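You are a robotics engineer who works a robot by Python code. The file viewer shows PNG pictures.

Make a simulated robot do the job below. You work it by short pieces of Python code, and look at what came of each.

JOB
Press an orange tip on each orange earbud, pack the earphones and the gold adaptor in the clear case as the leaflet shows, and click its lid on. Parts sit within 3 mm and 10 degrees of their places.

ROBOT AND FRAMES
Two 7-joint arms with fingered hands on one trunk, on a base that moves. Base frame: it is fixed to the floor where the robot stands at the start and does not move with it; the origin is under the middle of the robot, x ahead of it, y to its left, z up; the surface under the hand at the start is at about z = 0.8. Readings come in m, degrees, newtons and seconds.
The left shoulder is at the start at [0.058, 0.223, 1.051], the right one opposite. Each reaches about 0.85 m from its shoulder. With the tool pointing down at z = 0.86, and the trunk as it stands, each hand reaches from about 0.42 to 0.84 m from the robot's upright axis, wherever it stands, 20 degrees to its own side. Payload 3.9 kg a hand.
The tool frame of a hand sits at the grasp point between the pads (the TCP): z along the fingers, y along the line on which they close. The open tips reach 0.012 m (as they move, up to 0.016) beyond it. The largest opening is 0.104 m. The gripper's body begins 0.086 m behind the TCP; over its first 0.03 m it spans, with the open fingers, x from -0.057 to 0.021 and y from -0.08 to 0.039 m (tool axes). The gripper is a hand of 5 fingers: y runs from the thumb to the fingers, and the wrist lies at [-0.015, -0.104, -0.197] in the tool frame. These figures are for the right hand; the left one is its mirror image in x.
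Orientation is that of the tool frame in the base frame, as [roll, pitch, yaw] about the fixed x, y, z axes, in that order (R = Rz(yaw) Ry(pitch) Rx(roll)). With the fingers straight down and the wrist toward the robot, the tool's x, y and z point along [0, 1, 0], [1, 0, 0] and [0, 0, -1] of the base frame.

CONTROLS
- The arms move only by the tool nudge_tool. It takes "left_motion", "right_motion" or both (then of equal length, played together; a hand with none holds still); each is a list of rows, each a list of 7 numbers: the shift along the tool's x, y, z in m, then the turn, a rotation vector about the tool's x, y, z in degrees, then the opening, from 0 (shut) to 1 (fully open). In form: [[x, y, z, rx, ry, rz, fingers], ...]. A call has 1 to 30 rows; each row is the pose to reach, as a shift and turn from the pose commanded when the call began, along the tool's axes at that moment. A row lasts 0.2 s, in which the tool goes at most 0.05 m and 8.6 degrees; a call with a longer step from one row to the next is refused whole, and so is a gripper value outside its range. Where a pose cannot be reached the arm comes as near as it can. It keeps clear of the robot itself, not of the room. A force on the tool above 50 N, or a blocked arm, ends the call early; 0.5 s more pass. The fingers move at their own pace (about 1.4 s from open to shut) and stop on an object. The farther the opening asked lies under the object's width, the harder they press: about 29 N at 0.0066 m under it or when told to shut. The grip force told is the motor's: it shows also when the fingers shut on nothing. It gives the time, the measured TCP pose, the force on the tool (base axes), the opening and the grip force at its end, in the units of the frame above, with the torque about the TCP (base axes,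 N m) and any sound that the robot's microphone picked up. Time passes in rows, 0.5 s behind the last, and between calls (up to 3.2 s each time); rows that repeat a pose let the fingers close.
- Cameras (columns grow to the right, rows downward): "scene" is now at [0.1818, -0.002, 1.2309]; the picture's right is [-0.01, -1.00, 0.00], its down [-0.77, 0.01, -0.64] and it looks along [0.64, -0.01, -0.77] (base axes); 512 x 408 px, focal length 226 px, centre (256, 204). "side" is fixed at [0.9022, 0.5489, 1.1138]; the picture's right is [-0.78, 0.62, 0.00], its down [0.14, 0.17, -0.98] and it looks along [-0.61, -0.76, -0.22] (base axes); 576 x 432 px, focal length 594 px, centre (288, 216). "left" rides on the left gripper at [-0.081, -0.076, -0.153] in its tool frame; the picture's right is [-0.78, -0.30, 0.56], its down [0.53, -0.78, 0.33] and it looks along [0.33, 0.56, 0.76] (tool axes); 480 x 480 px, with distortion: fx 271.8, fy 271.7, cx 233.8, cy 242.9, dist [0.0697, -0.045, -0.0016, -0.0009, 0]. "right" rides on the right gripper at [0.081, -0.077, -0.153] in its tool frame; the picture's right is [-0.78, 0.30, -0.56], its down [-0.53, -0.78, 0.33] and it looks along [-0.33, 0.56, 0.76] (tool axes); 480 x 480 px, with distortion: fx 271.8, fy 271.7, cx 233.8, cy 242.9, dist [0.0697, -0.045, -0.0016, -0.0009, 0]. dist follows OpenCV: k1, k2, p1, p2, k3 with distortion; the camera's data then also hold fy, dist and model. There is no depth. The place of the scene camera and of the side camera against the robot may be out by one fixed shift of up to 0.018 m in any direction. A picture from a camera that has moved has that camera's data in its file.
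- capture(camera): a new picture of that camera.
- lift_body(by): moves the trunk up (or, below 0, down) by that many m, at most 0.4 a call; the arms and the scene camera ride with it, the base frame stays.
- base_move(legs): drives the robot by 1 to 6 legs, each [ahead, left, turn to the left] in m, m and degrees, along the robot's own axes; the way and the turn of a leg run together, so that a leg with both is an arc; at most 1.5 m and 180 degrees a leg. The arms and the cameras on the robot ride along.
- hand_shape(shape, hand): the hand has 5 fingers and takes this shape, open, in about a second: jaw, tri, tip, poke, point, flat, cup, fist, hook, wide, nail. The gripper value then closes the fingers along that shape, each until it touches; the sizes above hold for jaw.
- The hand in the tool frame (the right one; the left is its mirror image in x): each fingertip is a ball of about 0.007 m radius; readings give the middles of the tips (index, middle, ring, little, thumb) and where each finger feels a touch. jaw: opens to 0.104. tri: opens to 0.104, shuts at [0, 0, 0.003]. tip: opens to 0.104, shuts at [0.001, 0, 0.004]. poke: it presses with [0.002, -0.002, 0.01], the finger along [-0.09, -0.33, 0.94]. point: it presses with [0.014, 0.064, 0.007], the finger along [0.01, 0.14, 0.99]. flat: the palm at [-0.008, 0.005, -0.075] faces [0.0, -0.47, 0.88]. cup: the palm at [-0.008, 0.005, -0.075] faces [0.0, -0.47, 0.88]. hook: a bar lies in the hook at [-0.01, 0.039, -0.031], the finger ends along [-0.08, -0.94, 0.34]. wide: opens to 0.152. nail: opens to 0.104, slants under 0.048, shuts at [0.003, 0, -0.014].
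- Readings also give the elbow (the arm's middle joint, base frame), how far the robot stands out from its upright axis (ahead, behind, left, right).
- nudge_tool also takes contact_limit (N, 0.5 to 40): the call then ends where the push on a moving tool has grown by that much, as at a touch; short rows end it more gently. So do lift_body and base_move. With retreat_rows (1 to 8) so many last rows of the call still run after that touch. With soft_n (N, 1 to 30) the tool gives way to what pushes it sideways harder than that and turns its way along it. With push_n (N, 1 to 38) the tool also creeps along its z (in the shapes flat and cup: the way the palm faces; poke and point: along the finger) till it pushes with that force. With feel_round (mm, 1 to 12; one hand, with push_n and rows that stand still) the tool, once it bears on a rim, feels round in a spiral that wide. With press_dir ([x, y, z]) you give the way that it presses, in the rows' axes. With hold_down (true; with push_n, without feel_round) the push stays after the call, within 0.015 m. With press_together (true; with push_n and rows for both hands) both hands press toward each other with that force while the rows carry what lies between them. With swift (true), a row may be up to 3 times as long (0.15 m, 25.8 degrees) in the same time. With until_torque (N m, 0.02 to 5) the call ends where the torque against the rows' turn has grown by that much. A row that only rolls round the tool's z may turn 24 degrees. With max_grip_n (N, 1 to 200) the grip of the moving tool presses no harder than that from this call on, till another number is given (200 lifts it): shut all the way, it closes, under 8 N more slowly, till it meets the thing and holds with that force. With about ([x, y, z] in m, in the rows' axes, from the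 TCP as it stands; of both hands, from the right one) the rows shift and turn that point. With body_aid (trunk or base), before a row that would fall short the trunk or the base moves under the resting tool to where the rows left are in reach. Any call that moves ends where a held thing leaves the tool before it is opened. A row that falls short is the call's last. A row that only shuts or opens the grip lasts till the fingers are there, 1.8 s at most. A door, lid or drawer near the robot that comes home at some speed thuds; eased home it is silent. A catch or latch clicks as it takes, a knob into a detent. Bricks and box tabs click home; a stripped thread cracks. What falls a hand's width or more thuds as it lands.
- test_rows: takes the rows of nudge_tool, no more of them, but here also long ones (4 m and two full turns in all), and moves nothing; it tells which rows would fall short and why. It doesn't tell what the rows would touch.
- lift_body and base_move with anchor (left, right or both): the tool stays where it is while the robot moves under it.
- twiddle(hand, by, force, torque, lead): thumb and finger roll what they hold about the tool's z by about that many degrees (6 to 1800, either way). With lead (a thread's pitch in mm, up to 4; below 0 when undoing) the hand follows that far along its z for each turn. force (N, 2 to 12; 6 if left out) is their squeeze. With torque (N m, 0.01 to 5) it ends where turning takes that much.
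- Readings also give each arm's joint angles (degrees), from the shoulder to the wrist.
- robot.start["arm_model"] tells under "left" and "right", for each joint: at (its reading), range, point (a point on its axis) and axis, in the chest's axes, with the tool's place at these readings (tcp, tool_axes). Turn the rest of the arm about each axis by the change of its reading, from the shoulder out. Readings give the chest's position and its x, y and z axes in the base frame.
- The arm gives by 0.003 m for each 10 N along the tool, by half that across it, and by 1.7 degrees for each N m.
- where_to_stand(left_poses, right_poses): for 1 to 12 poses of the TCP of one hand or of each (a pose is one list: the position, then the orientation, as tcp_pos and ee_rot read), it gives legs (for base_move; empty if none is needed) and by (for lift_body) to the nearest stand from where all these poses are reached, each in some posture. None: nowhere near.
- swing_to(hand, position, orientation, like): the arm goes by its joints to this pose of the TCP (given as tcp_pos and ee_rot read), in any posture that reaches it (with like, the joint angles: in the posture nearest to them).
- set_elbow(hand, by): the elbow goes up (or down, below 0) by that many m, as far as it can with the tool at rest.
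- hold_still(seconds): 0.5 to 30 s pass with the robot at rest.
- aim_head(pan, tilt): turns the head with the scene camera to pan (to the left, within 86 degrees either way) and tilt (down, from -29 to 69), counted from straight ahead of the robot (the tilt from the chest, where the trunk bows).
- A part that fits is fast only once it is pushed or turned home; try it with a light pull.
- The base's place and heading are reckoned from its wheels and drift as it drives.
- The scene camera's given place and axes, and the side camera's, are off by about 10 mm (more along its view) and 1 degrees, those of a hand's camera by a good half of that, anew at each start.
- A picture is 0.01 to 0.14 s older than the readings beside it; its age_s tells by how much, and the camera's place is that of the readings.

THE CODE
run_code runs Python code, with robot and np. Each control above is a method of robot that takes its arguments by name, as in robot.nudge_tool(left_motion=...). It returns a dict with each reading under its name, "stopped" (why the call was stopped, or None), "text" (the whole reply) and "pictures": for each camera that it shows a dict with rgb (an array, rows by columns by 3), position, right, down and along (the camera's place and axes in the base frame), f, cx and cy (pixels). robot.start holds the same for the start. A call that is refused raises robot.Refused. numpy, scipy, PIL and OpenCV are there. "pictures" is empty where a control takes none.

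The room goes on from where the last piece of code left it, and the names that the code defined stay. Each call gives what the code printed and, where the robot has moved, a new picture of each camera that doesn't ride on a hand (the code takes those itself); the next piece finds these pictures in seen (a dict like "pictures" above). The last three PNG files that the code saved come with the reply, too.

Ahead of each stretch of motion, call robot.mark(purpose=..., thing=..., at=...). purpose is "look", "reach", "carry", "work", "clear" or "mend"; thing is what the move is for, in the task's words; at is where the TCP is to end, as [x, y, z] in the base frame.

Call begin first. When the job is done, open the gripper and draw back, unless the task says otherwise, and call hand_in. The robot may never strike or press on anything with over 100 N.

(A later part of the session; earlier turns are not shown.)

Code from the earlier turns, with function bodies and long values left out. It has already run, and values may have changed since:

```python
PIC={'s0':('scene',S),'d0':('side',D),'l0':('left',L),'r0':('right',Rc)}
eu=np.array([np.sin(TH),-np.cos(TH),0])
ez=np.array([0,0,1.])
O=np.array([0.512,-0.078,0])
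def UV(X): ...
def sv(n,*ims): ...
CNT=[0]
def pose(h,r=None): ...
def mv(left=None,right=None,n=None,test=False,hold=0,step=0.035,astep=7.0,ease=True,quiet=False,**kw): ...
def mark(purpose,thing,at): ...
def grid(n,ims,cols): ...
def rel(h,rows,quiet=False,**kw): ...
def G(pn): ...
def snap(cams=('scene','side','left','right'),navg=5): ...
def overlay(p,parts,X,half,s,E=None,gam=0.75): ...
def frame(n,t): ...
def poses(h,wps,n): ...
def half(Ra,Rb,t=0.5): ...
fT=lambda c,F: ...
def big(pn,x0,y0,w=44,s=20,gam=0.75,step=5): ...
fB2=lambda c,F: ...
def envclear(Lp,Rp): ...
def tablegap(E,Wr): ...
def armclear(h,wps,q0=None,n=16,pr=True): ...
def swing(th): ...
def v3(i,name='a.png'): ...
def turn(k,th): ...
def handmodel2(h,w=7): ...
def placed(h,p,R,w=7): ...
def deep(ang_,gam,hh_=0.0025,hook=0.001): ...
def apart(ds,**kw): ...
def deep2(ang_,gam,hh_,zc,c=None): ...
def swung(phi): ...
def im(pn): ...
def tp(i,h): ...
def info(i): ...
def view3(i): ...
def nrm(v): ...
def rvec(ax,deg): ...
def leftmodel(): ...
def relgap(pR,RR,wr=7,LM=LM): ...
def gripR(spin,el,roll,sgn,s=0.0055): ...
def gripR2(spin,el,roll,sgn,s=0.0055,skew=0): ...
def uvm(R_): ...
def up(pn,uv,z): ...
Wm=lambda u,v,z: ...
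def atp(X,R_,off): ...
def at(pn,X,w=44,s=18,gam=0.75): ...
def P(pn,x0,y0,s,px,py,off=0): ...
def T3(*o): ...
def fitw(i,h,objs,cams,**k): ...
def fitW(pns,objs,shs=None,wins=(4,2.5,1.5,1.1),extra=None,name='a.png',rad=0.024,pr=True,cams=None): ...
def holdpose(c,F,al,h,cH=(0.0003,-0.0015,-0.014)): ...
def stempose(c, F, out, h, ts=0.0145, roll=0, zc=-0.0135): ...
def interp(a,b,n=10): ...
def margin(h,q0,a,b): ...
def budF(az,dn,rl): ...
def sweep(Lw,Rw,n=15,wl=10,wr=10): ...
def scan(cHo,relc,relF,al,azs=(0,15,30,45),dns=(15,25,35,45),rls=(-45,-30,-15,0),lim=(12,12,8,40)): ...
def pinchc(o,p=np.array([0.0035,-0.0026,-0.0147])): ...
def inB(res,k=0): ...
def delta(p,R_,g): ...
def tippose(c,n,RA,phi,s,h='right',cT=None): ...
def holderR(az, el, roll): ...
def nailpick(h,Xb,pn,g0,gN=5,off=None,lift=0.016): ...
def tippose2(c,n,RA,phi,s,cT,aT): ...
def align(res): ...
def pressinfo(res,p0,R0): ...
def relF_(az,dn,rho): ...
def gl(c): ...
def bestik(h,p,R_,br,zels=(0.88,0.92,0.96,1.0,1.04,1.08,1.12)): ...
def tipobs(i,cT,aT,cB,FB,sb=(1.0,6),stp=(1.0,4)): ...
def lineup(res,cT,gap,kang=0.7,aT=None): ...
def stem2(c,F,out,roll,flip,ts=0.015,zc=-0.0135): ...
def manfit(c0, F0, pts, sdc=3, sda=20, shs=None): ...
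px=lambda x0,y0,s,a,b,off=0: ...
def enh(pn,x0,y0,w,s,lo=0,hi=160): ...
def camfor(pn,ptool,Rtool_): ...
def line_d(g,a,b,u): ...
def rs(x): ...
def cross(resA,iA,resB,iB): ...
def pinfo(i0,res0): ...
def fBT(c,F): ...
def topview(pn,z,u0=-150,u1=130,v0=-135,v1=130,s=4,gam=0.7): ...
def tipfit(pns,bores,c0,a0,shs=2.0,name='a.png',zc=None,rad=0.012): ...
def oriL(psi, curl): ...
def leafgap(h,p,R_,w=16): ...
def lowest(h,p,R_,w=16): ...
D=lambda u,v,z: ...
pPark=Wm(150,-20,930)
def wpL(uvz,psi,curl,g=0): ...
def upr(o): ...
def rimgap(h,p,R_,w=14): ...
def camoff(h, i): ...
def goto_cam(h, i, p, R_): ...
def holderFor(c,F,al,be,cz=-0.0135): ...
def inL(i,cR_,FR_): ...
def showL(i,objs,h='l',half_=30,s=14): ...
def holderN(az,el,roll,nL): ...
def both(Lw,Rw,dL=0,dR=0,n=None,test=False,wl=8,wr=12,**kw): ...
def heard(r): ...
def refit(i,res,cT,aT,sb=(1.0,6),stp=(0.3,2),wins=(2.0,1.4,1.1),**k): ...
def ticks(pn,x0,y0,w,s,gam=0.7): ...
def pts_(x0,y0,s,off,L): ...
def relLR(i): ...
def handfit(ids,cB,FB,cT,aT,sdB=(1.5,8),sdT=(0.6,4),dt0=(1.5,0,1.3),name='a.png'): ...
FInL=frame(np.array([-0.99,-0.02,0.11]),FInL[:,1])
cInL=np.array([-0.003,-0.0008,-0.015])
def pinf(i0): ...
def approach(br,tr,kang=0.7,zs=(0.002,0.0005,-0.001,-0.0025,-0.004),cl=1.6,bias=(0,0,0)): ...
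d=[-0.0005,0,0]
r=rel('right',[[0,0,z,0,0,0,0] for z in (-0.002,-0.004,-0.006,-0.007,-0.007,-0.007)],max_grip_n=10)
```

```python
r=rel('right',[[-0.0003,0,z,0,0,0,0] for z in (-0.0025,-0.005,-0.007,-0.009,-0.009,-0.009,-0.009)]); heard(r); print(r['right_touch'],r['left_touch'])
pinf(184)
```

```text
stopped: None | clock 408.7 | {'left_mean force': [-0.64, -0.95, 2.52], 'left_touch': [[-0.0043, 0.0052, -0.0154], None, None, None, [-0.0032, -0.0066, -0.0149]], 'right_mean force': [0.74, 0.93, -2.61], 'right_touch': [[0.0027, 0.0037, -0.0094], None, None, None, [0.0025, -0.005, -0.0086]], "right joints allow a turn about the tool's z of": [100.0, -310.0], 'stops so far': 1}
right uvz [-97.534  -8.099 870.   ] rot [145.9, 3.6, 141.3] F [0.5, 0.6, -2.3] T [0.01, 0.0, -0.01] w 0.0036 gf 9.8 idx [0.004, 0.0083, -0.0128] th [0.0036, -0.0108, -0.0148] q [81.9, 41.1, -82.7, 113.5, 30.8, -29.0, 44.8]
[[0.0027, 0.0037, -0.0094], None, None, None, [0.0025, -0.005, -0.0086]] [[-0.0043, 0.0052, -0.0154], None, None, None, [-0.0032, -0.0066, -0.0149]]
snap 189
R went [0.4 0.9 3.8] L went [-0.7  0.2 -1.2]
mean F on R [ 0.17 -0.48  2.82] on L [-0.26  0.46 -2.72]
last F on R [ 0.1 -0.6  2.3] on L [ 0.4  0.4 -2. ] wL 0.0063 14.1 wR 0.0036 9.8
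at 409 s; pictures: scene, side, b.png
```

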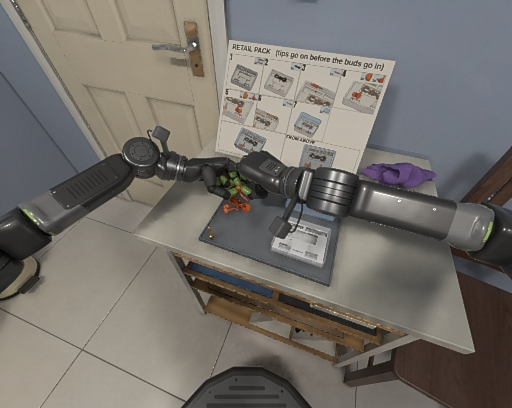

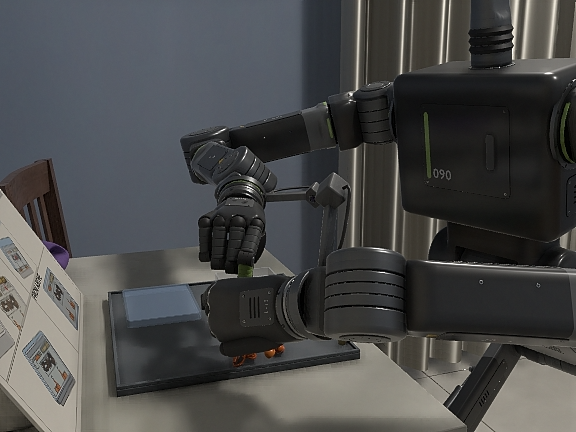

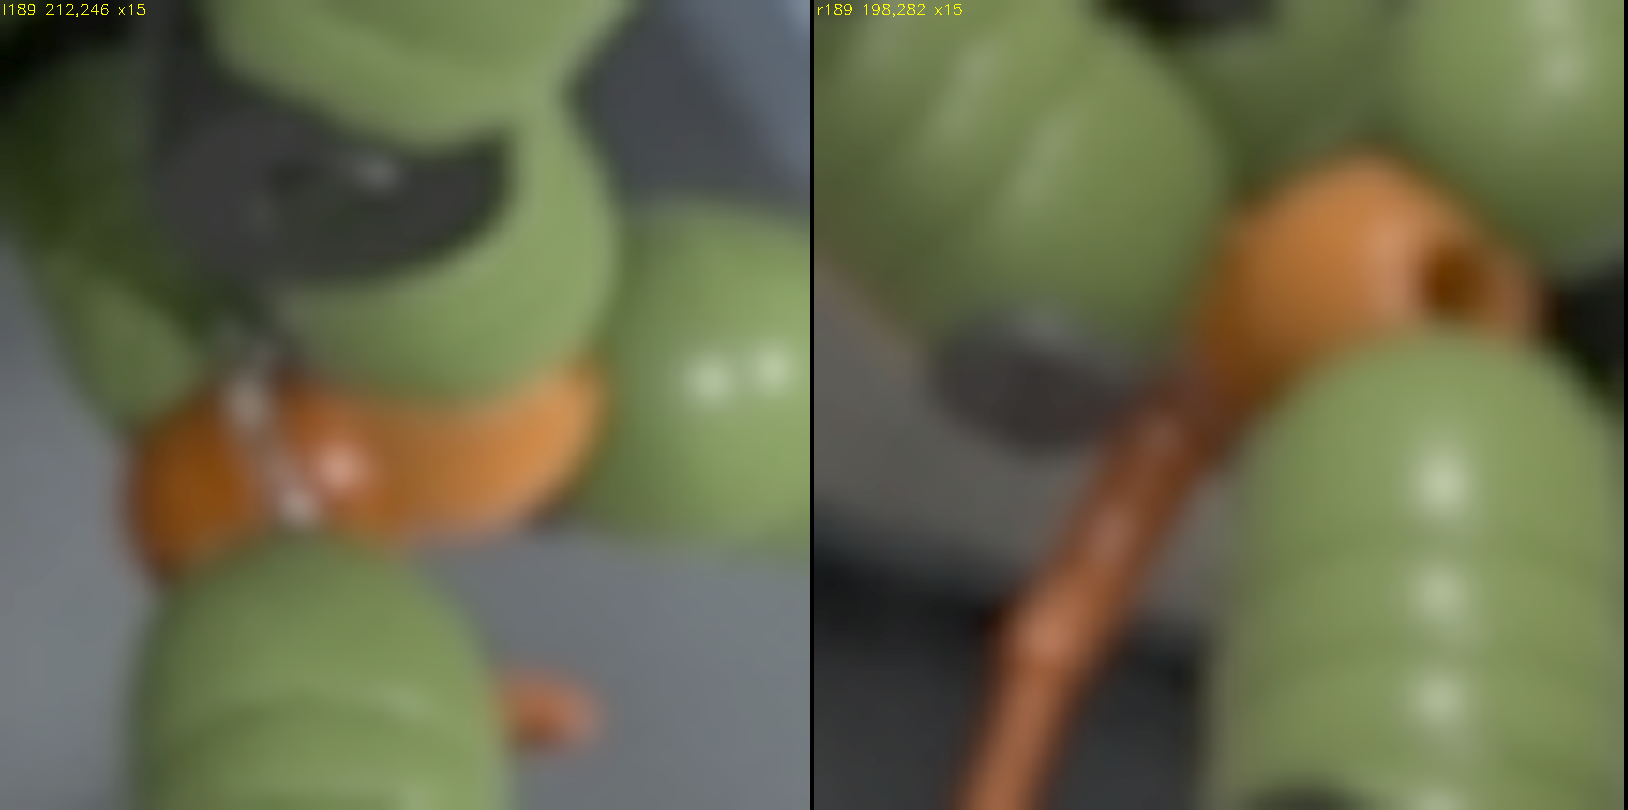

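```python
r=rel('right',[[0,0,0.002,0,0,0,0],[0,0,0.003,0,0,0,0]]); heard(r)
mark('clear','orange tip 1',pose('right')[0])
r=rel('right',[[0,0,0,0,0,0,0.16]]*2); heard(r); print(r['left_touch'],r['left_grip_width'])
snap(navg=8); i=CNT[0]
sv('b.png',ticks('l%d'%i,212,246,54,15),ticks('r%d'%i,198,282,54,15))
pL,RL=pose('left'); pR,RR=pose('right')
for az in (70,100):
  for dn in (60,75,88):
    for rl in (0,-25):
        t_=rvec(ez,az)@(np.cos(np.radians(dn))*eu-np.sin(np.radians(dn))*ez); n_=rvec(ez,az-90)@eu; n_=nrm(np.cos(np.radians(rl))*n_+np.sin(np.radians(-rl))*np.cross(n_,t_))
        F_=frame(n_,t_); R_=F_@FInL.T; c_=Wm(-64,-48,840); p_=c_-R_@cInL
        lo=min(v[2] for v in lowest('left',p_,R_,8).values()); zc=840-lo+811
        p_=p_+[0,0,(zc-840)/1000]; m=margin('left',r['left_joint angles'],(pL,RL),(p_,R_))
        print(az,dn,rl,'n',UV(n_+O).round(2),'bud z %.0f'%zc,'env %d'%envclear((p_,R_),(pPark,RR)),'margin %d %d table %d'%m[:3])
```

```text
stopped: None | clock 409.4 | {'left_touch': [[-0.0039, 0.005, -0.0155], None, None, None, [-0.0038, -0.0069, -0.015]], 'right_touch': [[0.0038, 0.0043, -0.0093], None, None, None, [0.0037, -0.0055, -0.0088]], "right joints allow a turn about the tool's z of": [100.0, -300.0], 'stops so far': 1}
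right uvz [-99.143  -5.82  868.7  ] rot [145.9, 3.7, 141.3] F [0.6, -1.6, -0.4] T [0.02, 0.0, -0.01] w 0.0027 gf 9.9 idx [0.0046, 0.0085, -0.0135] th [0.0036, -0.0108, -0.0148] q [81.6, 40.9, -82.6, 113.2, 30.5, -28.9, 44.7]
stopped: None | clock 411.0 | {'left_mean force': [-0.09, 0.5, 0.06], 'left_touch': [[-0.0044, 0.005, -0.0151], None, None, None, [-0.0036, -0.0065, -0.0149]], 'right_mean force': [0.04, -0.26, 0.11], "right joints allow a turn about the tool's z of": [100.0, -300.0], 'stops so far': 1}
right uvz [-99.318  -6.207 868.2  ] rot [145.9, 3.7, 141.3] F [0.4, 0.4, -0.5] T [0.0, 0.02, 0.01] w 0.0173 gf 0.1 idx [0.0034, 0.0161, -0.0127] th [0.0033, -0.015, -0.0147] q [81.6, 40.8, -82.6, 113.2, 30.5, -28.9, 44.8]
[[-0.0044, 0.005, -0.0151], None, None, None, [-0.0036, -0.0065, -0.0149]] 0.0062
snap 190
70 60 0 n [ 0.94 -0.34  0.  ] bud z 882 env 3 margin 24 24 table 43
70 60 -25 n [0.98 0.03 0.21] bud z 880 env 3 margin 18 19 table 60
70 75 0 n [ 0.94 -0.34  0.  ] bud z 842 env 0 margin 23 23 table 52
70 75 -25 n [0.99 0.07 0.11] bud z 842 env 3 margin 18 18 table 67
70 88 0 n [ 0.94 -0.34  0.  ] bud z 836 env 3 margin 23 23 table 82
70 88 -25 n [1.   0.09 0.01] bud z 836 env 3 margin 17 17 table 92
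100 60 0 n [0.98 0.17 0.  ] bud z 882 env 3 margin 16 19 table 62
100 60 -25 n [0.83 0.52 0.21] bud z 880 env 3 margin 12 12 table 50
100 75 0 n [0.98 0.17 0.  ] bud z 842 env 3 margin 17 19 table 68
100 75 -25 n [0.82 0.56 0.11] bud z 842 env 3 margin 4 4 table 59
100 88 0 n [0.98 0.17 0.  ] bud z 836 env 3 margin 18 18 table 92
100 88 -25 n [0.82 0.57 0.01] bud z 836 env 3 margin 2 2 table 86
at 411 s; pictures: scene, side, b.png
```

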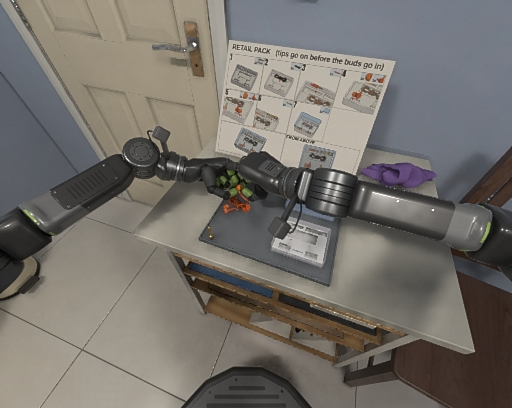

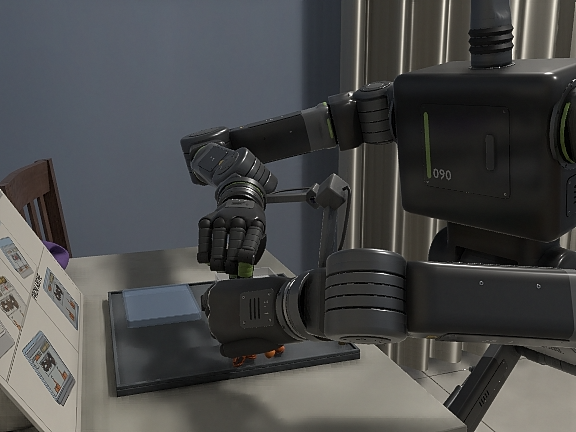

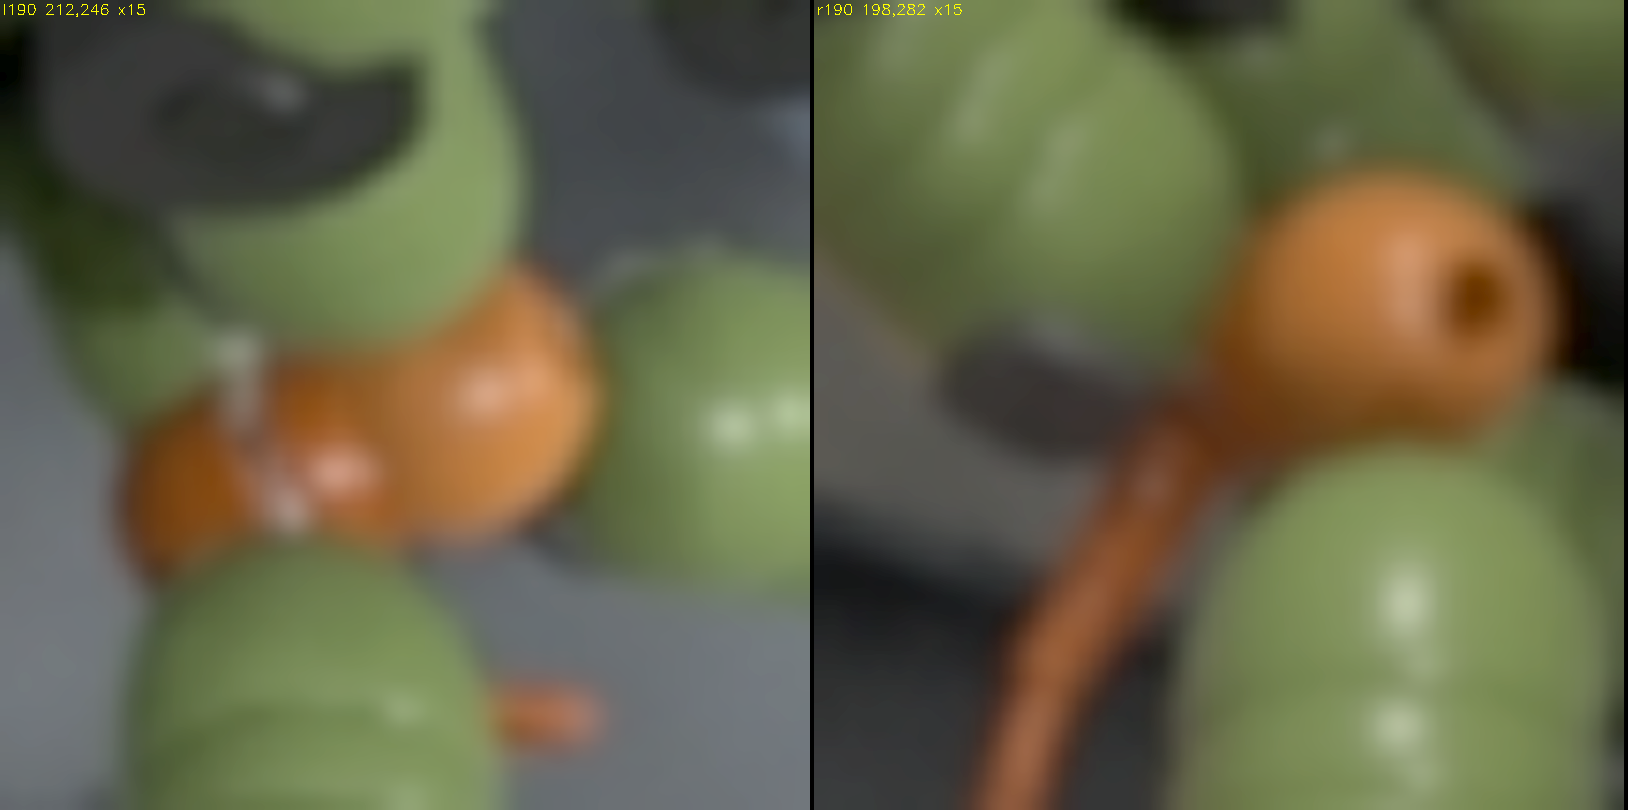

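```python
sv('a.png',ticks('l137',212,246,54,11),ticks('l190',212,246,54,11))
az,dn=72,86
t_=rvec(ez,az)@(np.cos(np.radians(dn))*eu-np.sin(np.radians(dn))*ez); n_=rvec(ez,az-90)@eu
F_=frame(n_,t_); RD_=F_@FInL.T; pD=Wm(-66,-46,837)-RD_@cInL
print(lowest('left',pD,RD_,16))
Rw=[(pR-0.028*RR[:,2],RR,0.16),(Wm(-25,10,925),RR,0.16)]
Lw=[(Wm(-80,-32,860)-half(RL,RD_)@cInL,half(RL,RD_),0),(pD+[0,0,0.003],RD_,0)]
both(Lw,Rw,dL=3,test=True,wl=7,wr=16); armclear('left',Lw); armclear('right',Rw)
for p_,R_ in poses('left',Lw,6): print((UV(p_+R_@(cInL+0.0185*FInL[:,1]))*1000).round(),{k:v for k,v in lowest('left',p_,R_,7).items() if v[2]<830})
```

```text
{'index': [-62.0, -34.0, np.float64(837.5)], 'thumb': [-76.0, -73.0, np.float64(808.3)], 'curl': [-101.0, -45.0, np.float64(842.3)], 'palm': [-141.0, -172.0, np.float64(871.2)], 'cam': [-51.0, -213.0, np.float64(891.1)], 'inail': [-65.0, -33.0, np.float64(836.0)], 'tnail': [-73.0, -57.0, np.float64(817.8)]}
15 hands [9, 14, 20, 25, 29, 28, 24, 21, 21, 26, 31, 38, 45, 51, 56] Linail-Rtnail
env [19, 19, 19, 22, 27, 31, 37, 37, 33, 28, 22, 15, 10, 7, 6]
every row is in reach
left forearm-table min 81 (row 15) end 81 | margin min 22 end 22 | elbow z end 0.888 [ 59.  41. -68. 122.  13. -39.  56.]
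right forearm-table min 115 (row 0) end 177 | margin min 25 end 25 | elbow z end 1.038 [ 96.  55. -89. 119.  51. -22.  35.]
[-87. -30. 854.] {}
[-80. -34. 849.] {}
[-73. -39. 844.] {}
[-70. -41. 835.] {}
[-67. -43. 827.] {'thumb': [-79.0, -68.0, np.float64(821.2)], 'tnail': [-75.0, -52.0, np.float64(829.5)]}
[-66. -45. 822.] {'thumb': [-75.0, -70.0, np.float64(813.9)], 'tnail': [-72.0, -54.0, np.float64(823.4)]}
at 411 s; pictures: scene, side, a.png
```

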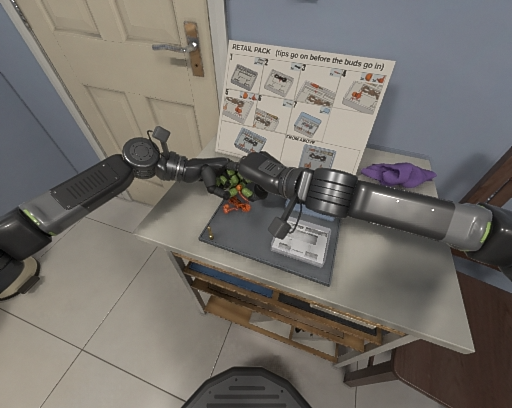

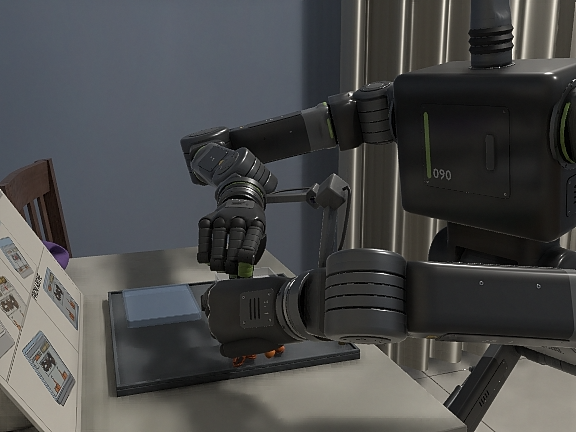

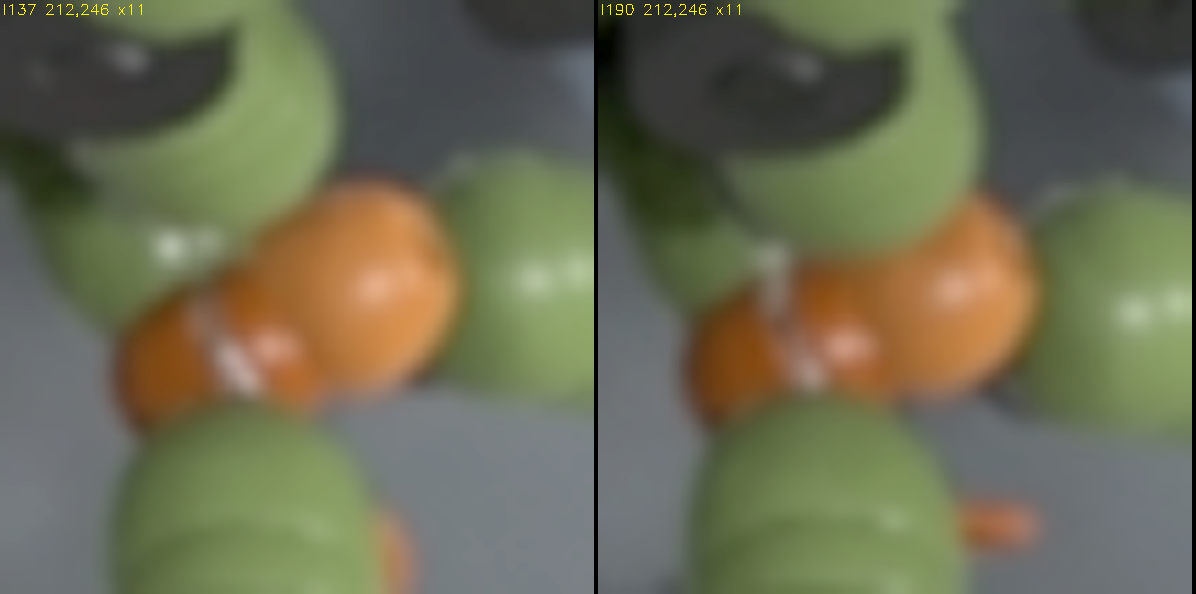

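```python
mark('carry','right earbud',pD)
r=both(Lw,Rw,dL=3,max_grip_n=7); print(r['left_touch'])
snap(navg=8); i=CNT[0]
sv('a.png',big('l%d'%i,150,200,160,5,gam=0.7),at('d%d'%i,Wm(-90,-35,820),110,7,0.6))
sv('b.png',PIC['r%d'%i][1]['rgb'],PIC['l%d'%i][1]['rgb'])
```

```text
stopped: None | clock 415.1 | {'left_touch': [[-0.0042, 0.0052, -0.0142], None, None, None, [-0.0033, -0.0054, -0.014]], "left joints allow a turn about the tool's z of": [310.0, -100.0], "right joints allow a turn about the tool's z of": [140.0, 0.0], 'stops so far': 1}
left uvz [-64.788 -35.065 826.6  ] rot [144.4, 5.7, 48.8] F [-0.7, 0.3, 0.8] T [-0.01, -0.02, -0.04] w 0.0062 gf 6.6 idx [-0.0024, 0.0101, -0.0129] th [-0.0029, -0.012, -0.015] q [56.8, 41.0, -66.4, 121.5, 14.0, -38.8, 53.7]
right uvz [-24.733  10.003 928.3  ] rot [145.9, 3.7, 141.3] F [-0.8, 0.2, 0.0] T [0.01, 0.01, 0.02] w 0.0173 gf 0.0 idx [0.0034, 0.0161, -0.0127] th [0.0033, -0.015, -0.0147] q [94.7, 55.1, -88.0, 118.9, 51.4, -22.8, 33.7]
[[-0.0042, 0.0052, -0.0142], None, None, None, [-0.0033, -0.0054, -0.014]]
snap 191
at 415 s; pictures: scene, side, a.png, b.png
```

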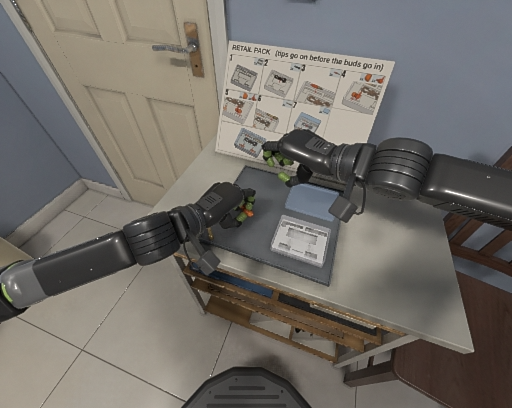

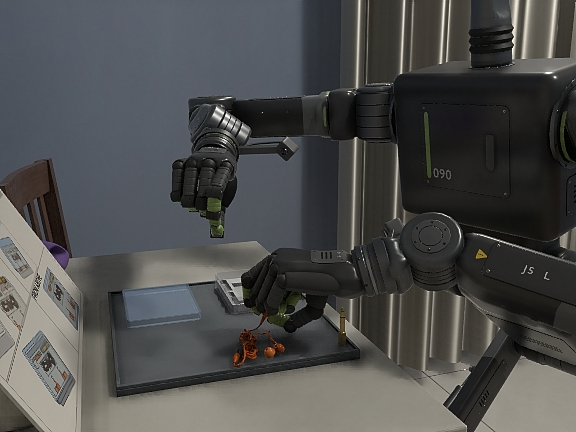

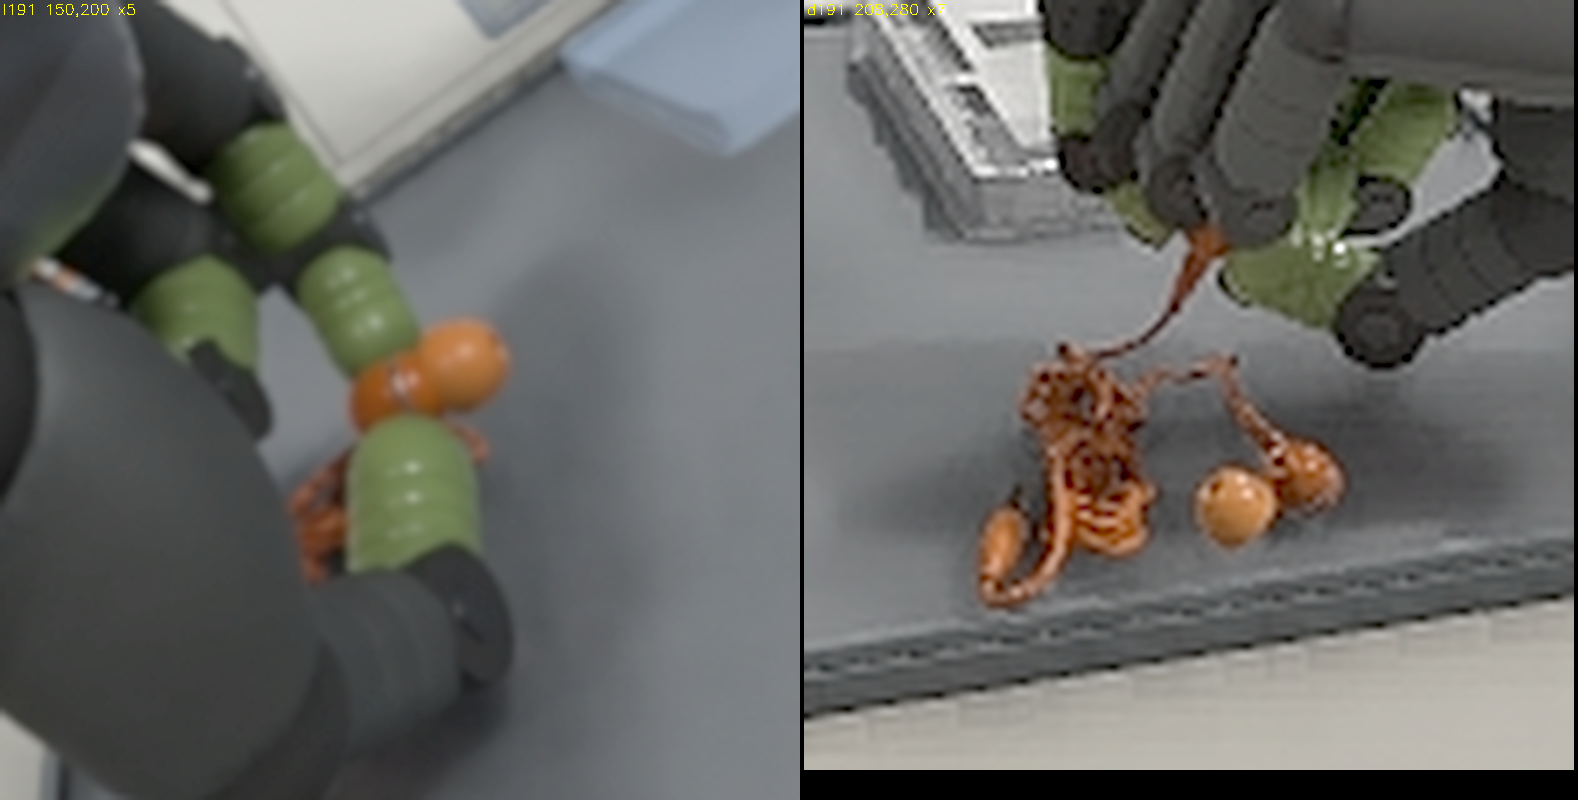

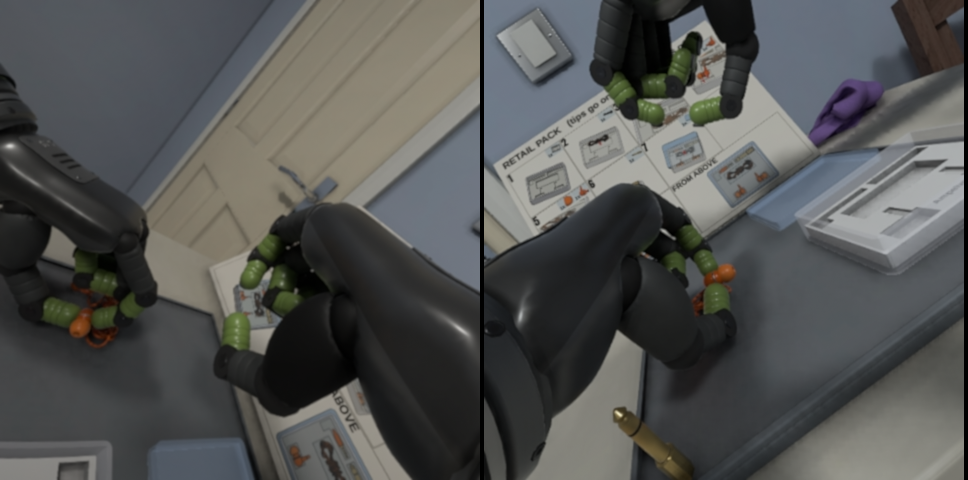

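```python
pL,RL=pose('left'); cB=pL+RL@cInL
best=None
for s_ in (15,-15):
    R_=rvec(RL[:,0],s_)@RL; p_=cB+D(0,-3,-10)-R_@cInL; lo=lowest('left',p_,R_,12); z=min(v[2] for v in lo.values()); print(s_,{k:v for k,v in lo.items() if v[2]<828})
    if best is None or z>best[0]: best=(z,p_,R_)
assert best[0]>810.3
r=mv([(best[1],best[2],0)],n=3,contact_limit=2.5)
mark('clear','right earbud',best[1])
r=rel('left',[[0,0,0,0,0,0,0.135]]*2); heard(r)
snap(navg=8); i=CNT[0]
sv('a.png',big('l%d'%i,150,200,160,5,gam=0.7),at('d%d'%i,Wm(-90,-35,820),110,7,0.6))
sv('b.png',at('r%d'%i,Wm(-70,-45,815),110,7,0.6))
```

```text
15 {'index': [-63.0, -36.0, np.float64(824.9)], 'thumb': [-78.0, -76.0, np.float64(808.8)], 'inail': [-66.0, -36.0, np.float64(823.5)], 'tnail': [-75.0, -61.0, np.float64(814.2)]}
-15 {'thumb': [-74.0, -69.0, np.float64(794.5)], 'palm': [-176.0, -280.0, np.float64(806.8)], 'tnail': [-71.0, -53.0, np.float64(808.2)]}
Traceback (most recent call last):
  File "code391", line 6, in <module>
    assert best[0]>810.3
           ^^^^^^^^^^^^^
AssertionError
at 415 s; pictures: none, as the robot has not moved
```

```python
R_=rvec(RL[:,0],15)@RL; p_=cB+D(0,-3,-8)-R_@cInL
r=mv([(p_,R_,0)],n=3,contact_limit=2.5)
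mark('clear','right earbud',p_)
r=rel('left',[[0,0,0,0,0,0,0.135]]*2); heard(r)
snap(navg=8); i=CNT[0]
sv('a.png',big('l%d'%i,150,200,160,5,gam=0.7),at('d%d'%i,Wm(-90,-35,820),110,7,0.6))
sv('b.png',at('r%d'%i,Wm(-70,-45,815),110,7,0.6))
```

```text
stopped: None | clock 416.4 | {'left_touch': [[-0.0036, 0.0049, -0.0134], None, None, None, [-0.0035, -0.0055, -0.0133]], "left joints allow a turn about the tool's z of": [30.0, -130.0], 'stops so far': 1}
left uvz [-65.317 -43.282 818.3  ] rot [159.2, 5.6, 48.8] F [-0.2, -0.6, 0.1] T [0.0, -0.01, -0.01] w 0.0062 gf 6.7 idx [-0.0024, 0.0101, -0.0129] th [-0.0029, -0.012, -0.015] q [70.7, 39.7, -73.9, 119.2, 35.0, -49.1, 47.9]
stopped: None | clock 417.9 | {'left_mean force': [0.1, 0.11, 0.03], 'right_mean force': [-0.18, 0.01, 0.08], "left joints allow a turn about the tool's z of": [30.0, -130.0], 'stops so far': 1}
left uvz [-65.13  -43.212 818.2  ] rot [159.1, 5.6, 48.8] F [0.6, 0.5, 0.5] T [0.01, -0.03, -0.02] w 0.0135 gf 0.1 idx [-0.0026, 0.0141, -0.0135] th [-0.0029, -0.0148, -0.015] q [70.6, 39.7, -73.9, 119.3, 35.0, -49.1, 47.9]
snap 192
at 419 s; pictures: scene, side, a.png, b.png
```

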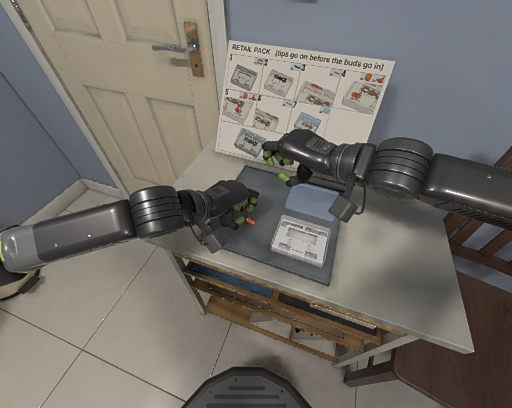

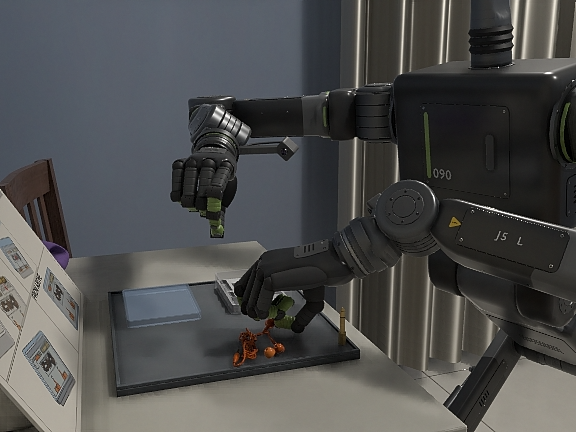

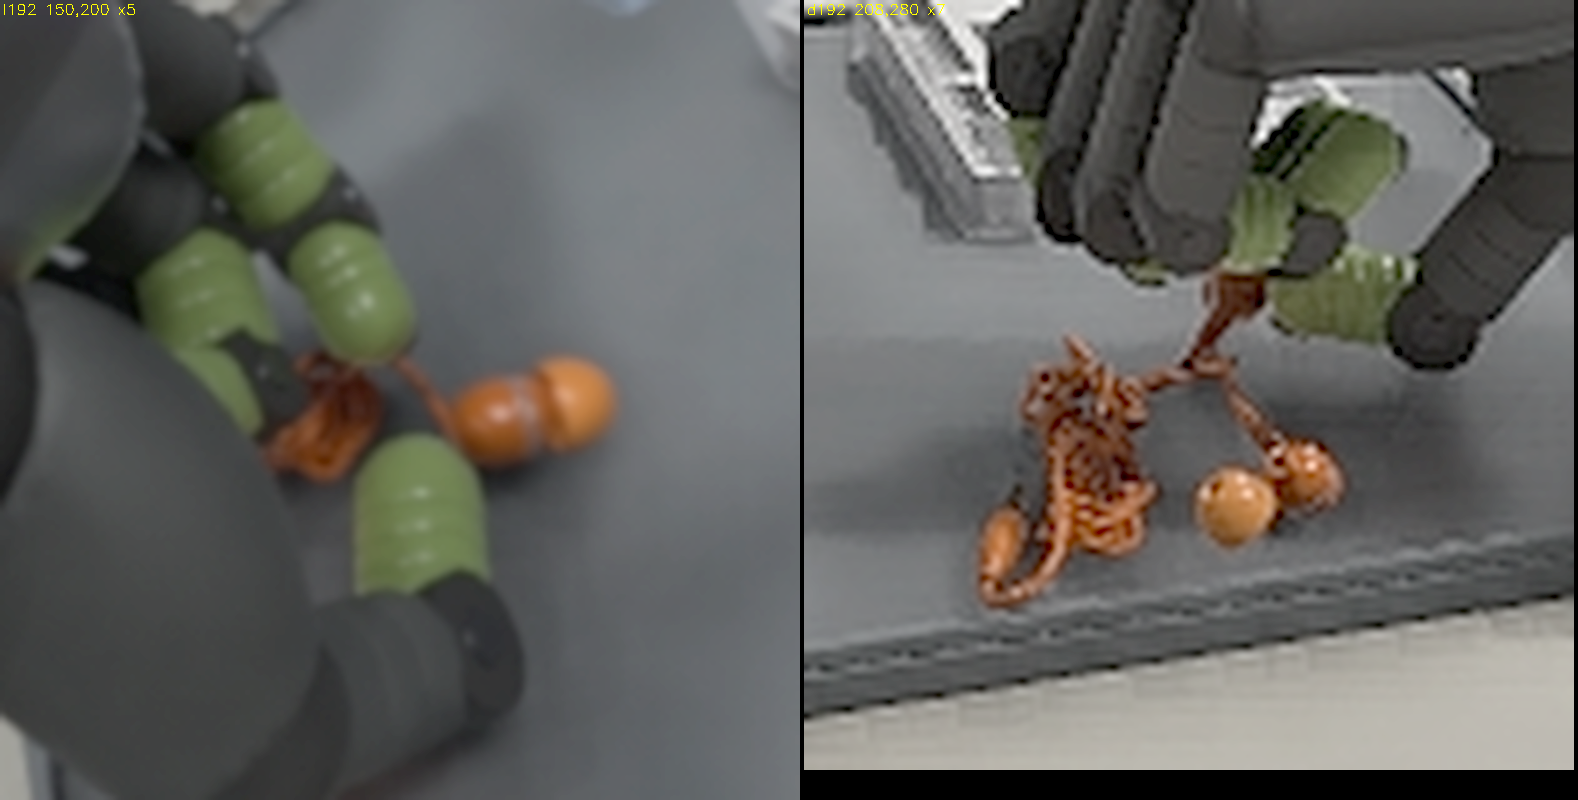

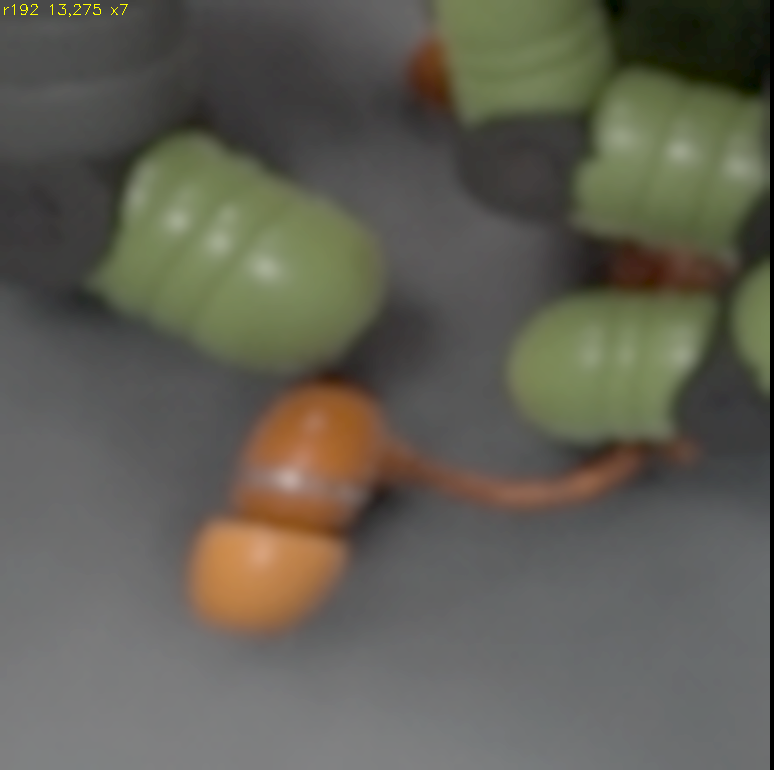

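```python
X2=Wm(-125,-33,813)
sv('a.png',at('l156',X2,56,11,0.65),at('r160',X2,56,11,0.65),at('d192',X2,44,14,0.65))
sv('b.png',topview('l156',813,-150,-80,-70,20,9),topview('r160',813,-150,-80,-70,20,9),topview('s164',813,-150,-80,-70,20,9))
```

```text
at 419 s; pictures: a.png, b.png
```

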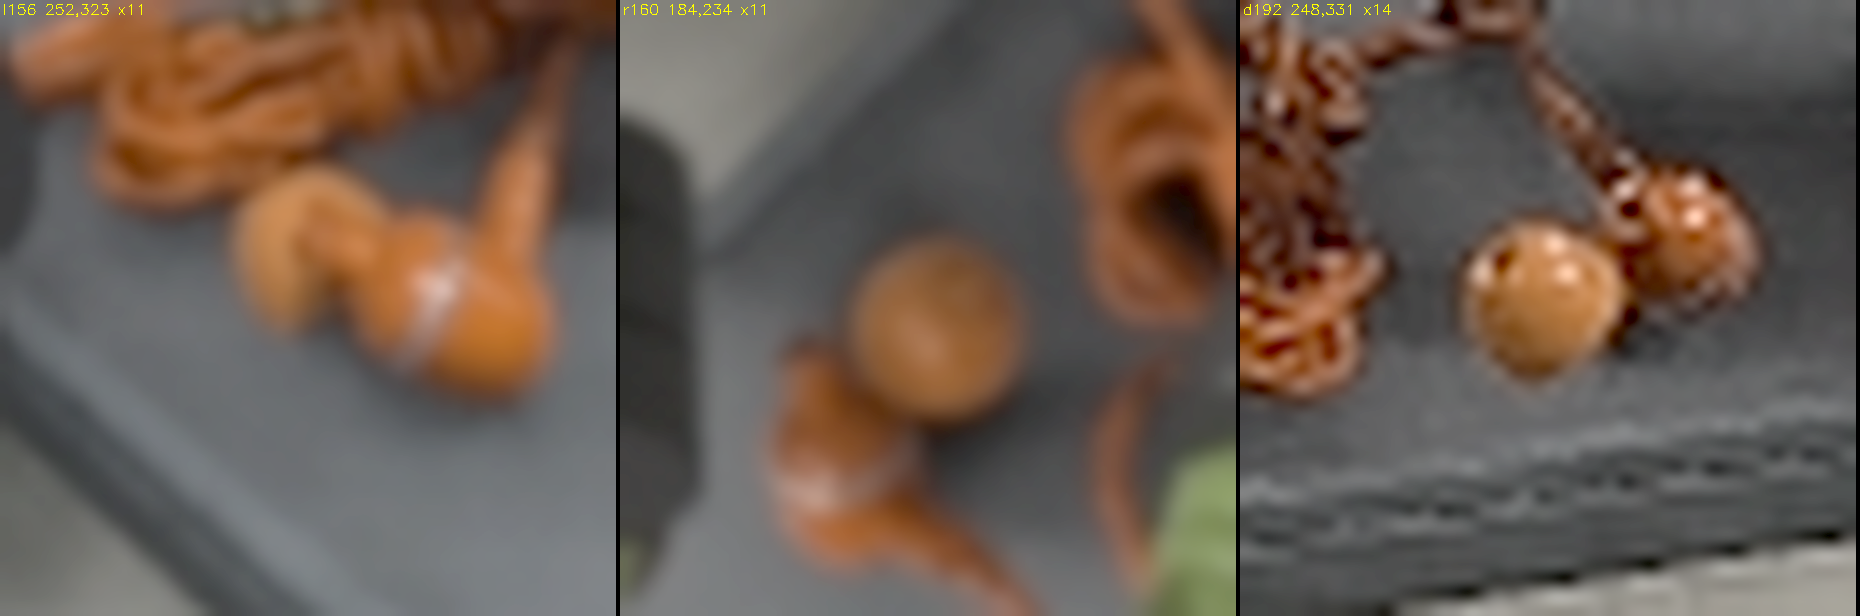

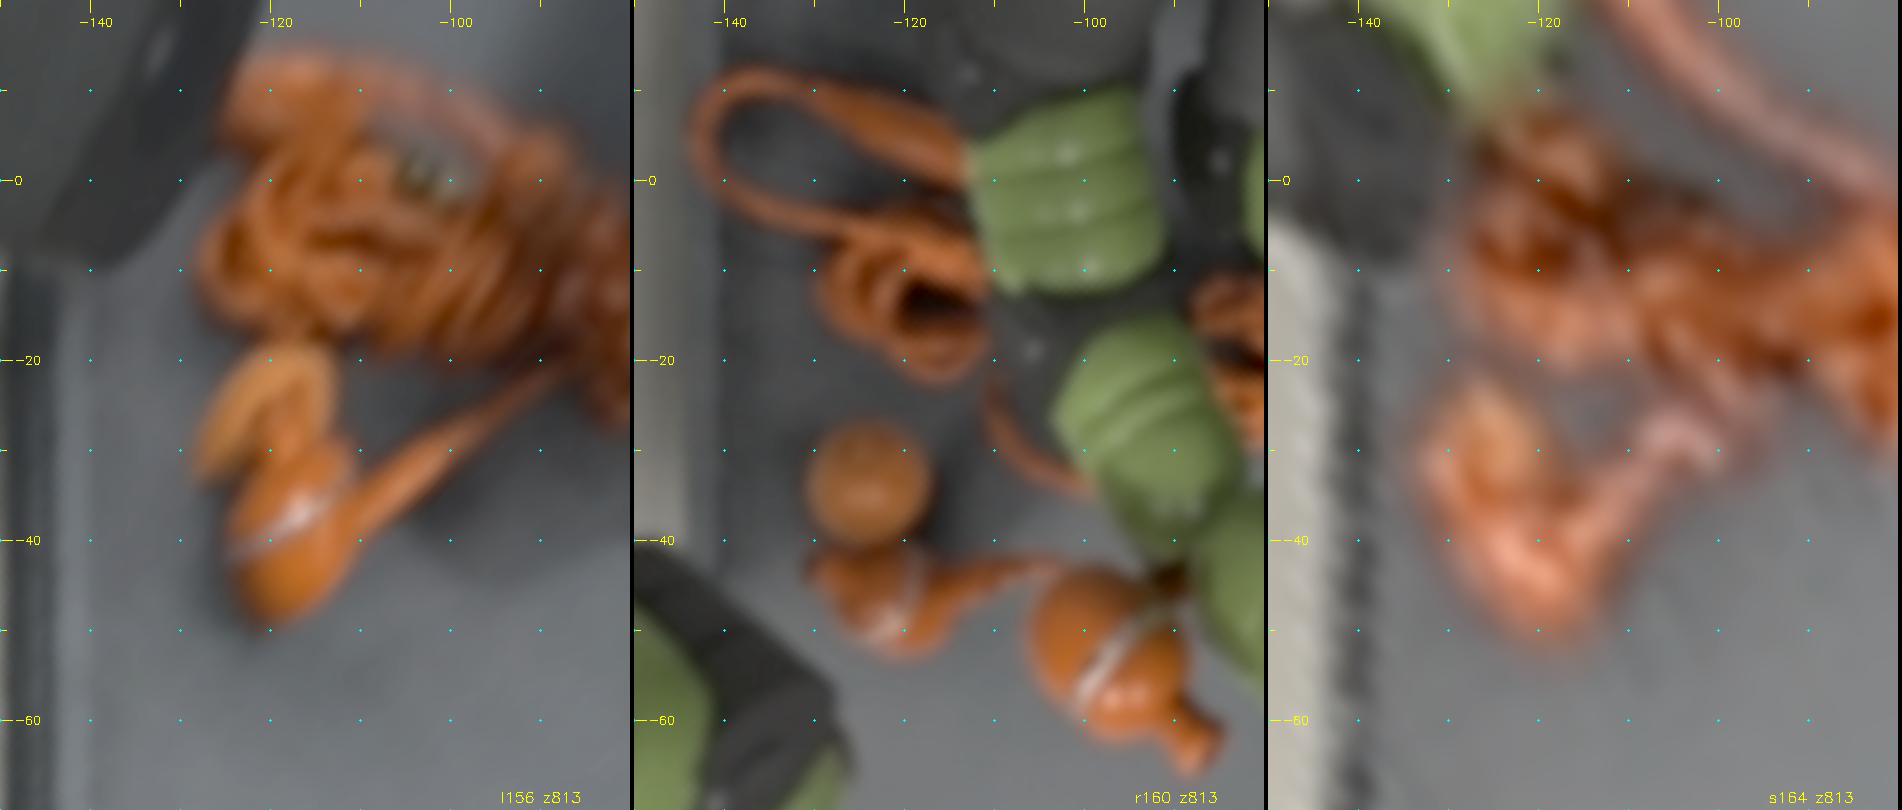

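```python
pts=[('l156',px(252,323,11,475,320),(0,0),1.2),('l156',px(252,323,11,322,232),(14.2,0),1.0),('l156',px(252,323,11,545,105),(0,18.5),1.5),
     ('r160',px(184,234,11,855,490,620),(0,0),1.2),('r160',px(184,234,11,808,352,620),(14.2,0),1.2),('r160',px(184,234,11,1015,595,620),(0,18),1.5),
     ('d192',px(248,331,14,1685,228,1240),(0,0),1.0),('d192',px(248,331,14,1545,85,1240),(0,18.5),1.5)]
cLb,FLb=manfit(Wm(-120,-45,814),frame(D(-0.7,0.7,0.1),D(0.7,0.7,0)),pts,5,40,{'l156':2,'r160':2,'d192':2})
print(UV(cLb)*1000,uvm(FLb))
b=[None,(px(184,234,11,975,283,620),8.4),(px(248,331,14,1500,262,1240),8.4)]
c2,a2=tipfit(['l156','r160','d192'],b,Wm(-124,-33,813),nrm(D(0,0.8,0.5)),shs=2.0,zc=0.8081,rad=0.009)
grid('b.png',[overlay(G(k),list(fB2(cLb,FLb))+list(fT(c2,frame(a2,ez))),X2,26,12) for k in ('l156','r160','d192')],3)
```

```text
res [ 0.7  0.7 -0.7 -0.5  0.4 -0.2  0.2  0.3 -0.2 -0.1  0.2 -0.4  0.   0.3 -0.  -0.2] shifts {'d192': [-0.0, -0.5], 'l156': [-0.5, 0.3], 'r160': [-0.2, 0.5]}
[-118.849  -45.502  815.705] [[-0.58  0.49  0.65]
 [ 0.81  0.4   0.42]
 [-0.05  0.77 -0.63]]
base [-115.7  -31.8  814.3] axis [-0.74  0.67 -0.04] az 138 el -2 cost 843.6 [ 4.7  0.4 -0.1  4.3  0.2  0.6  3.3]
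at 419 s; pictures: a.png, b.png
```

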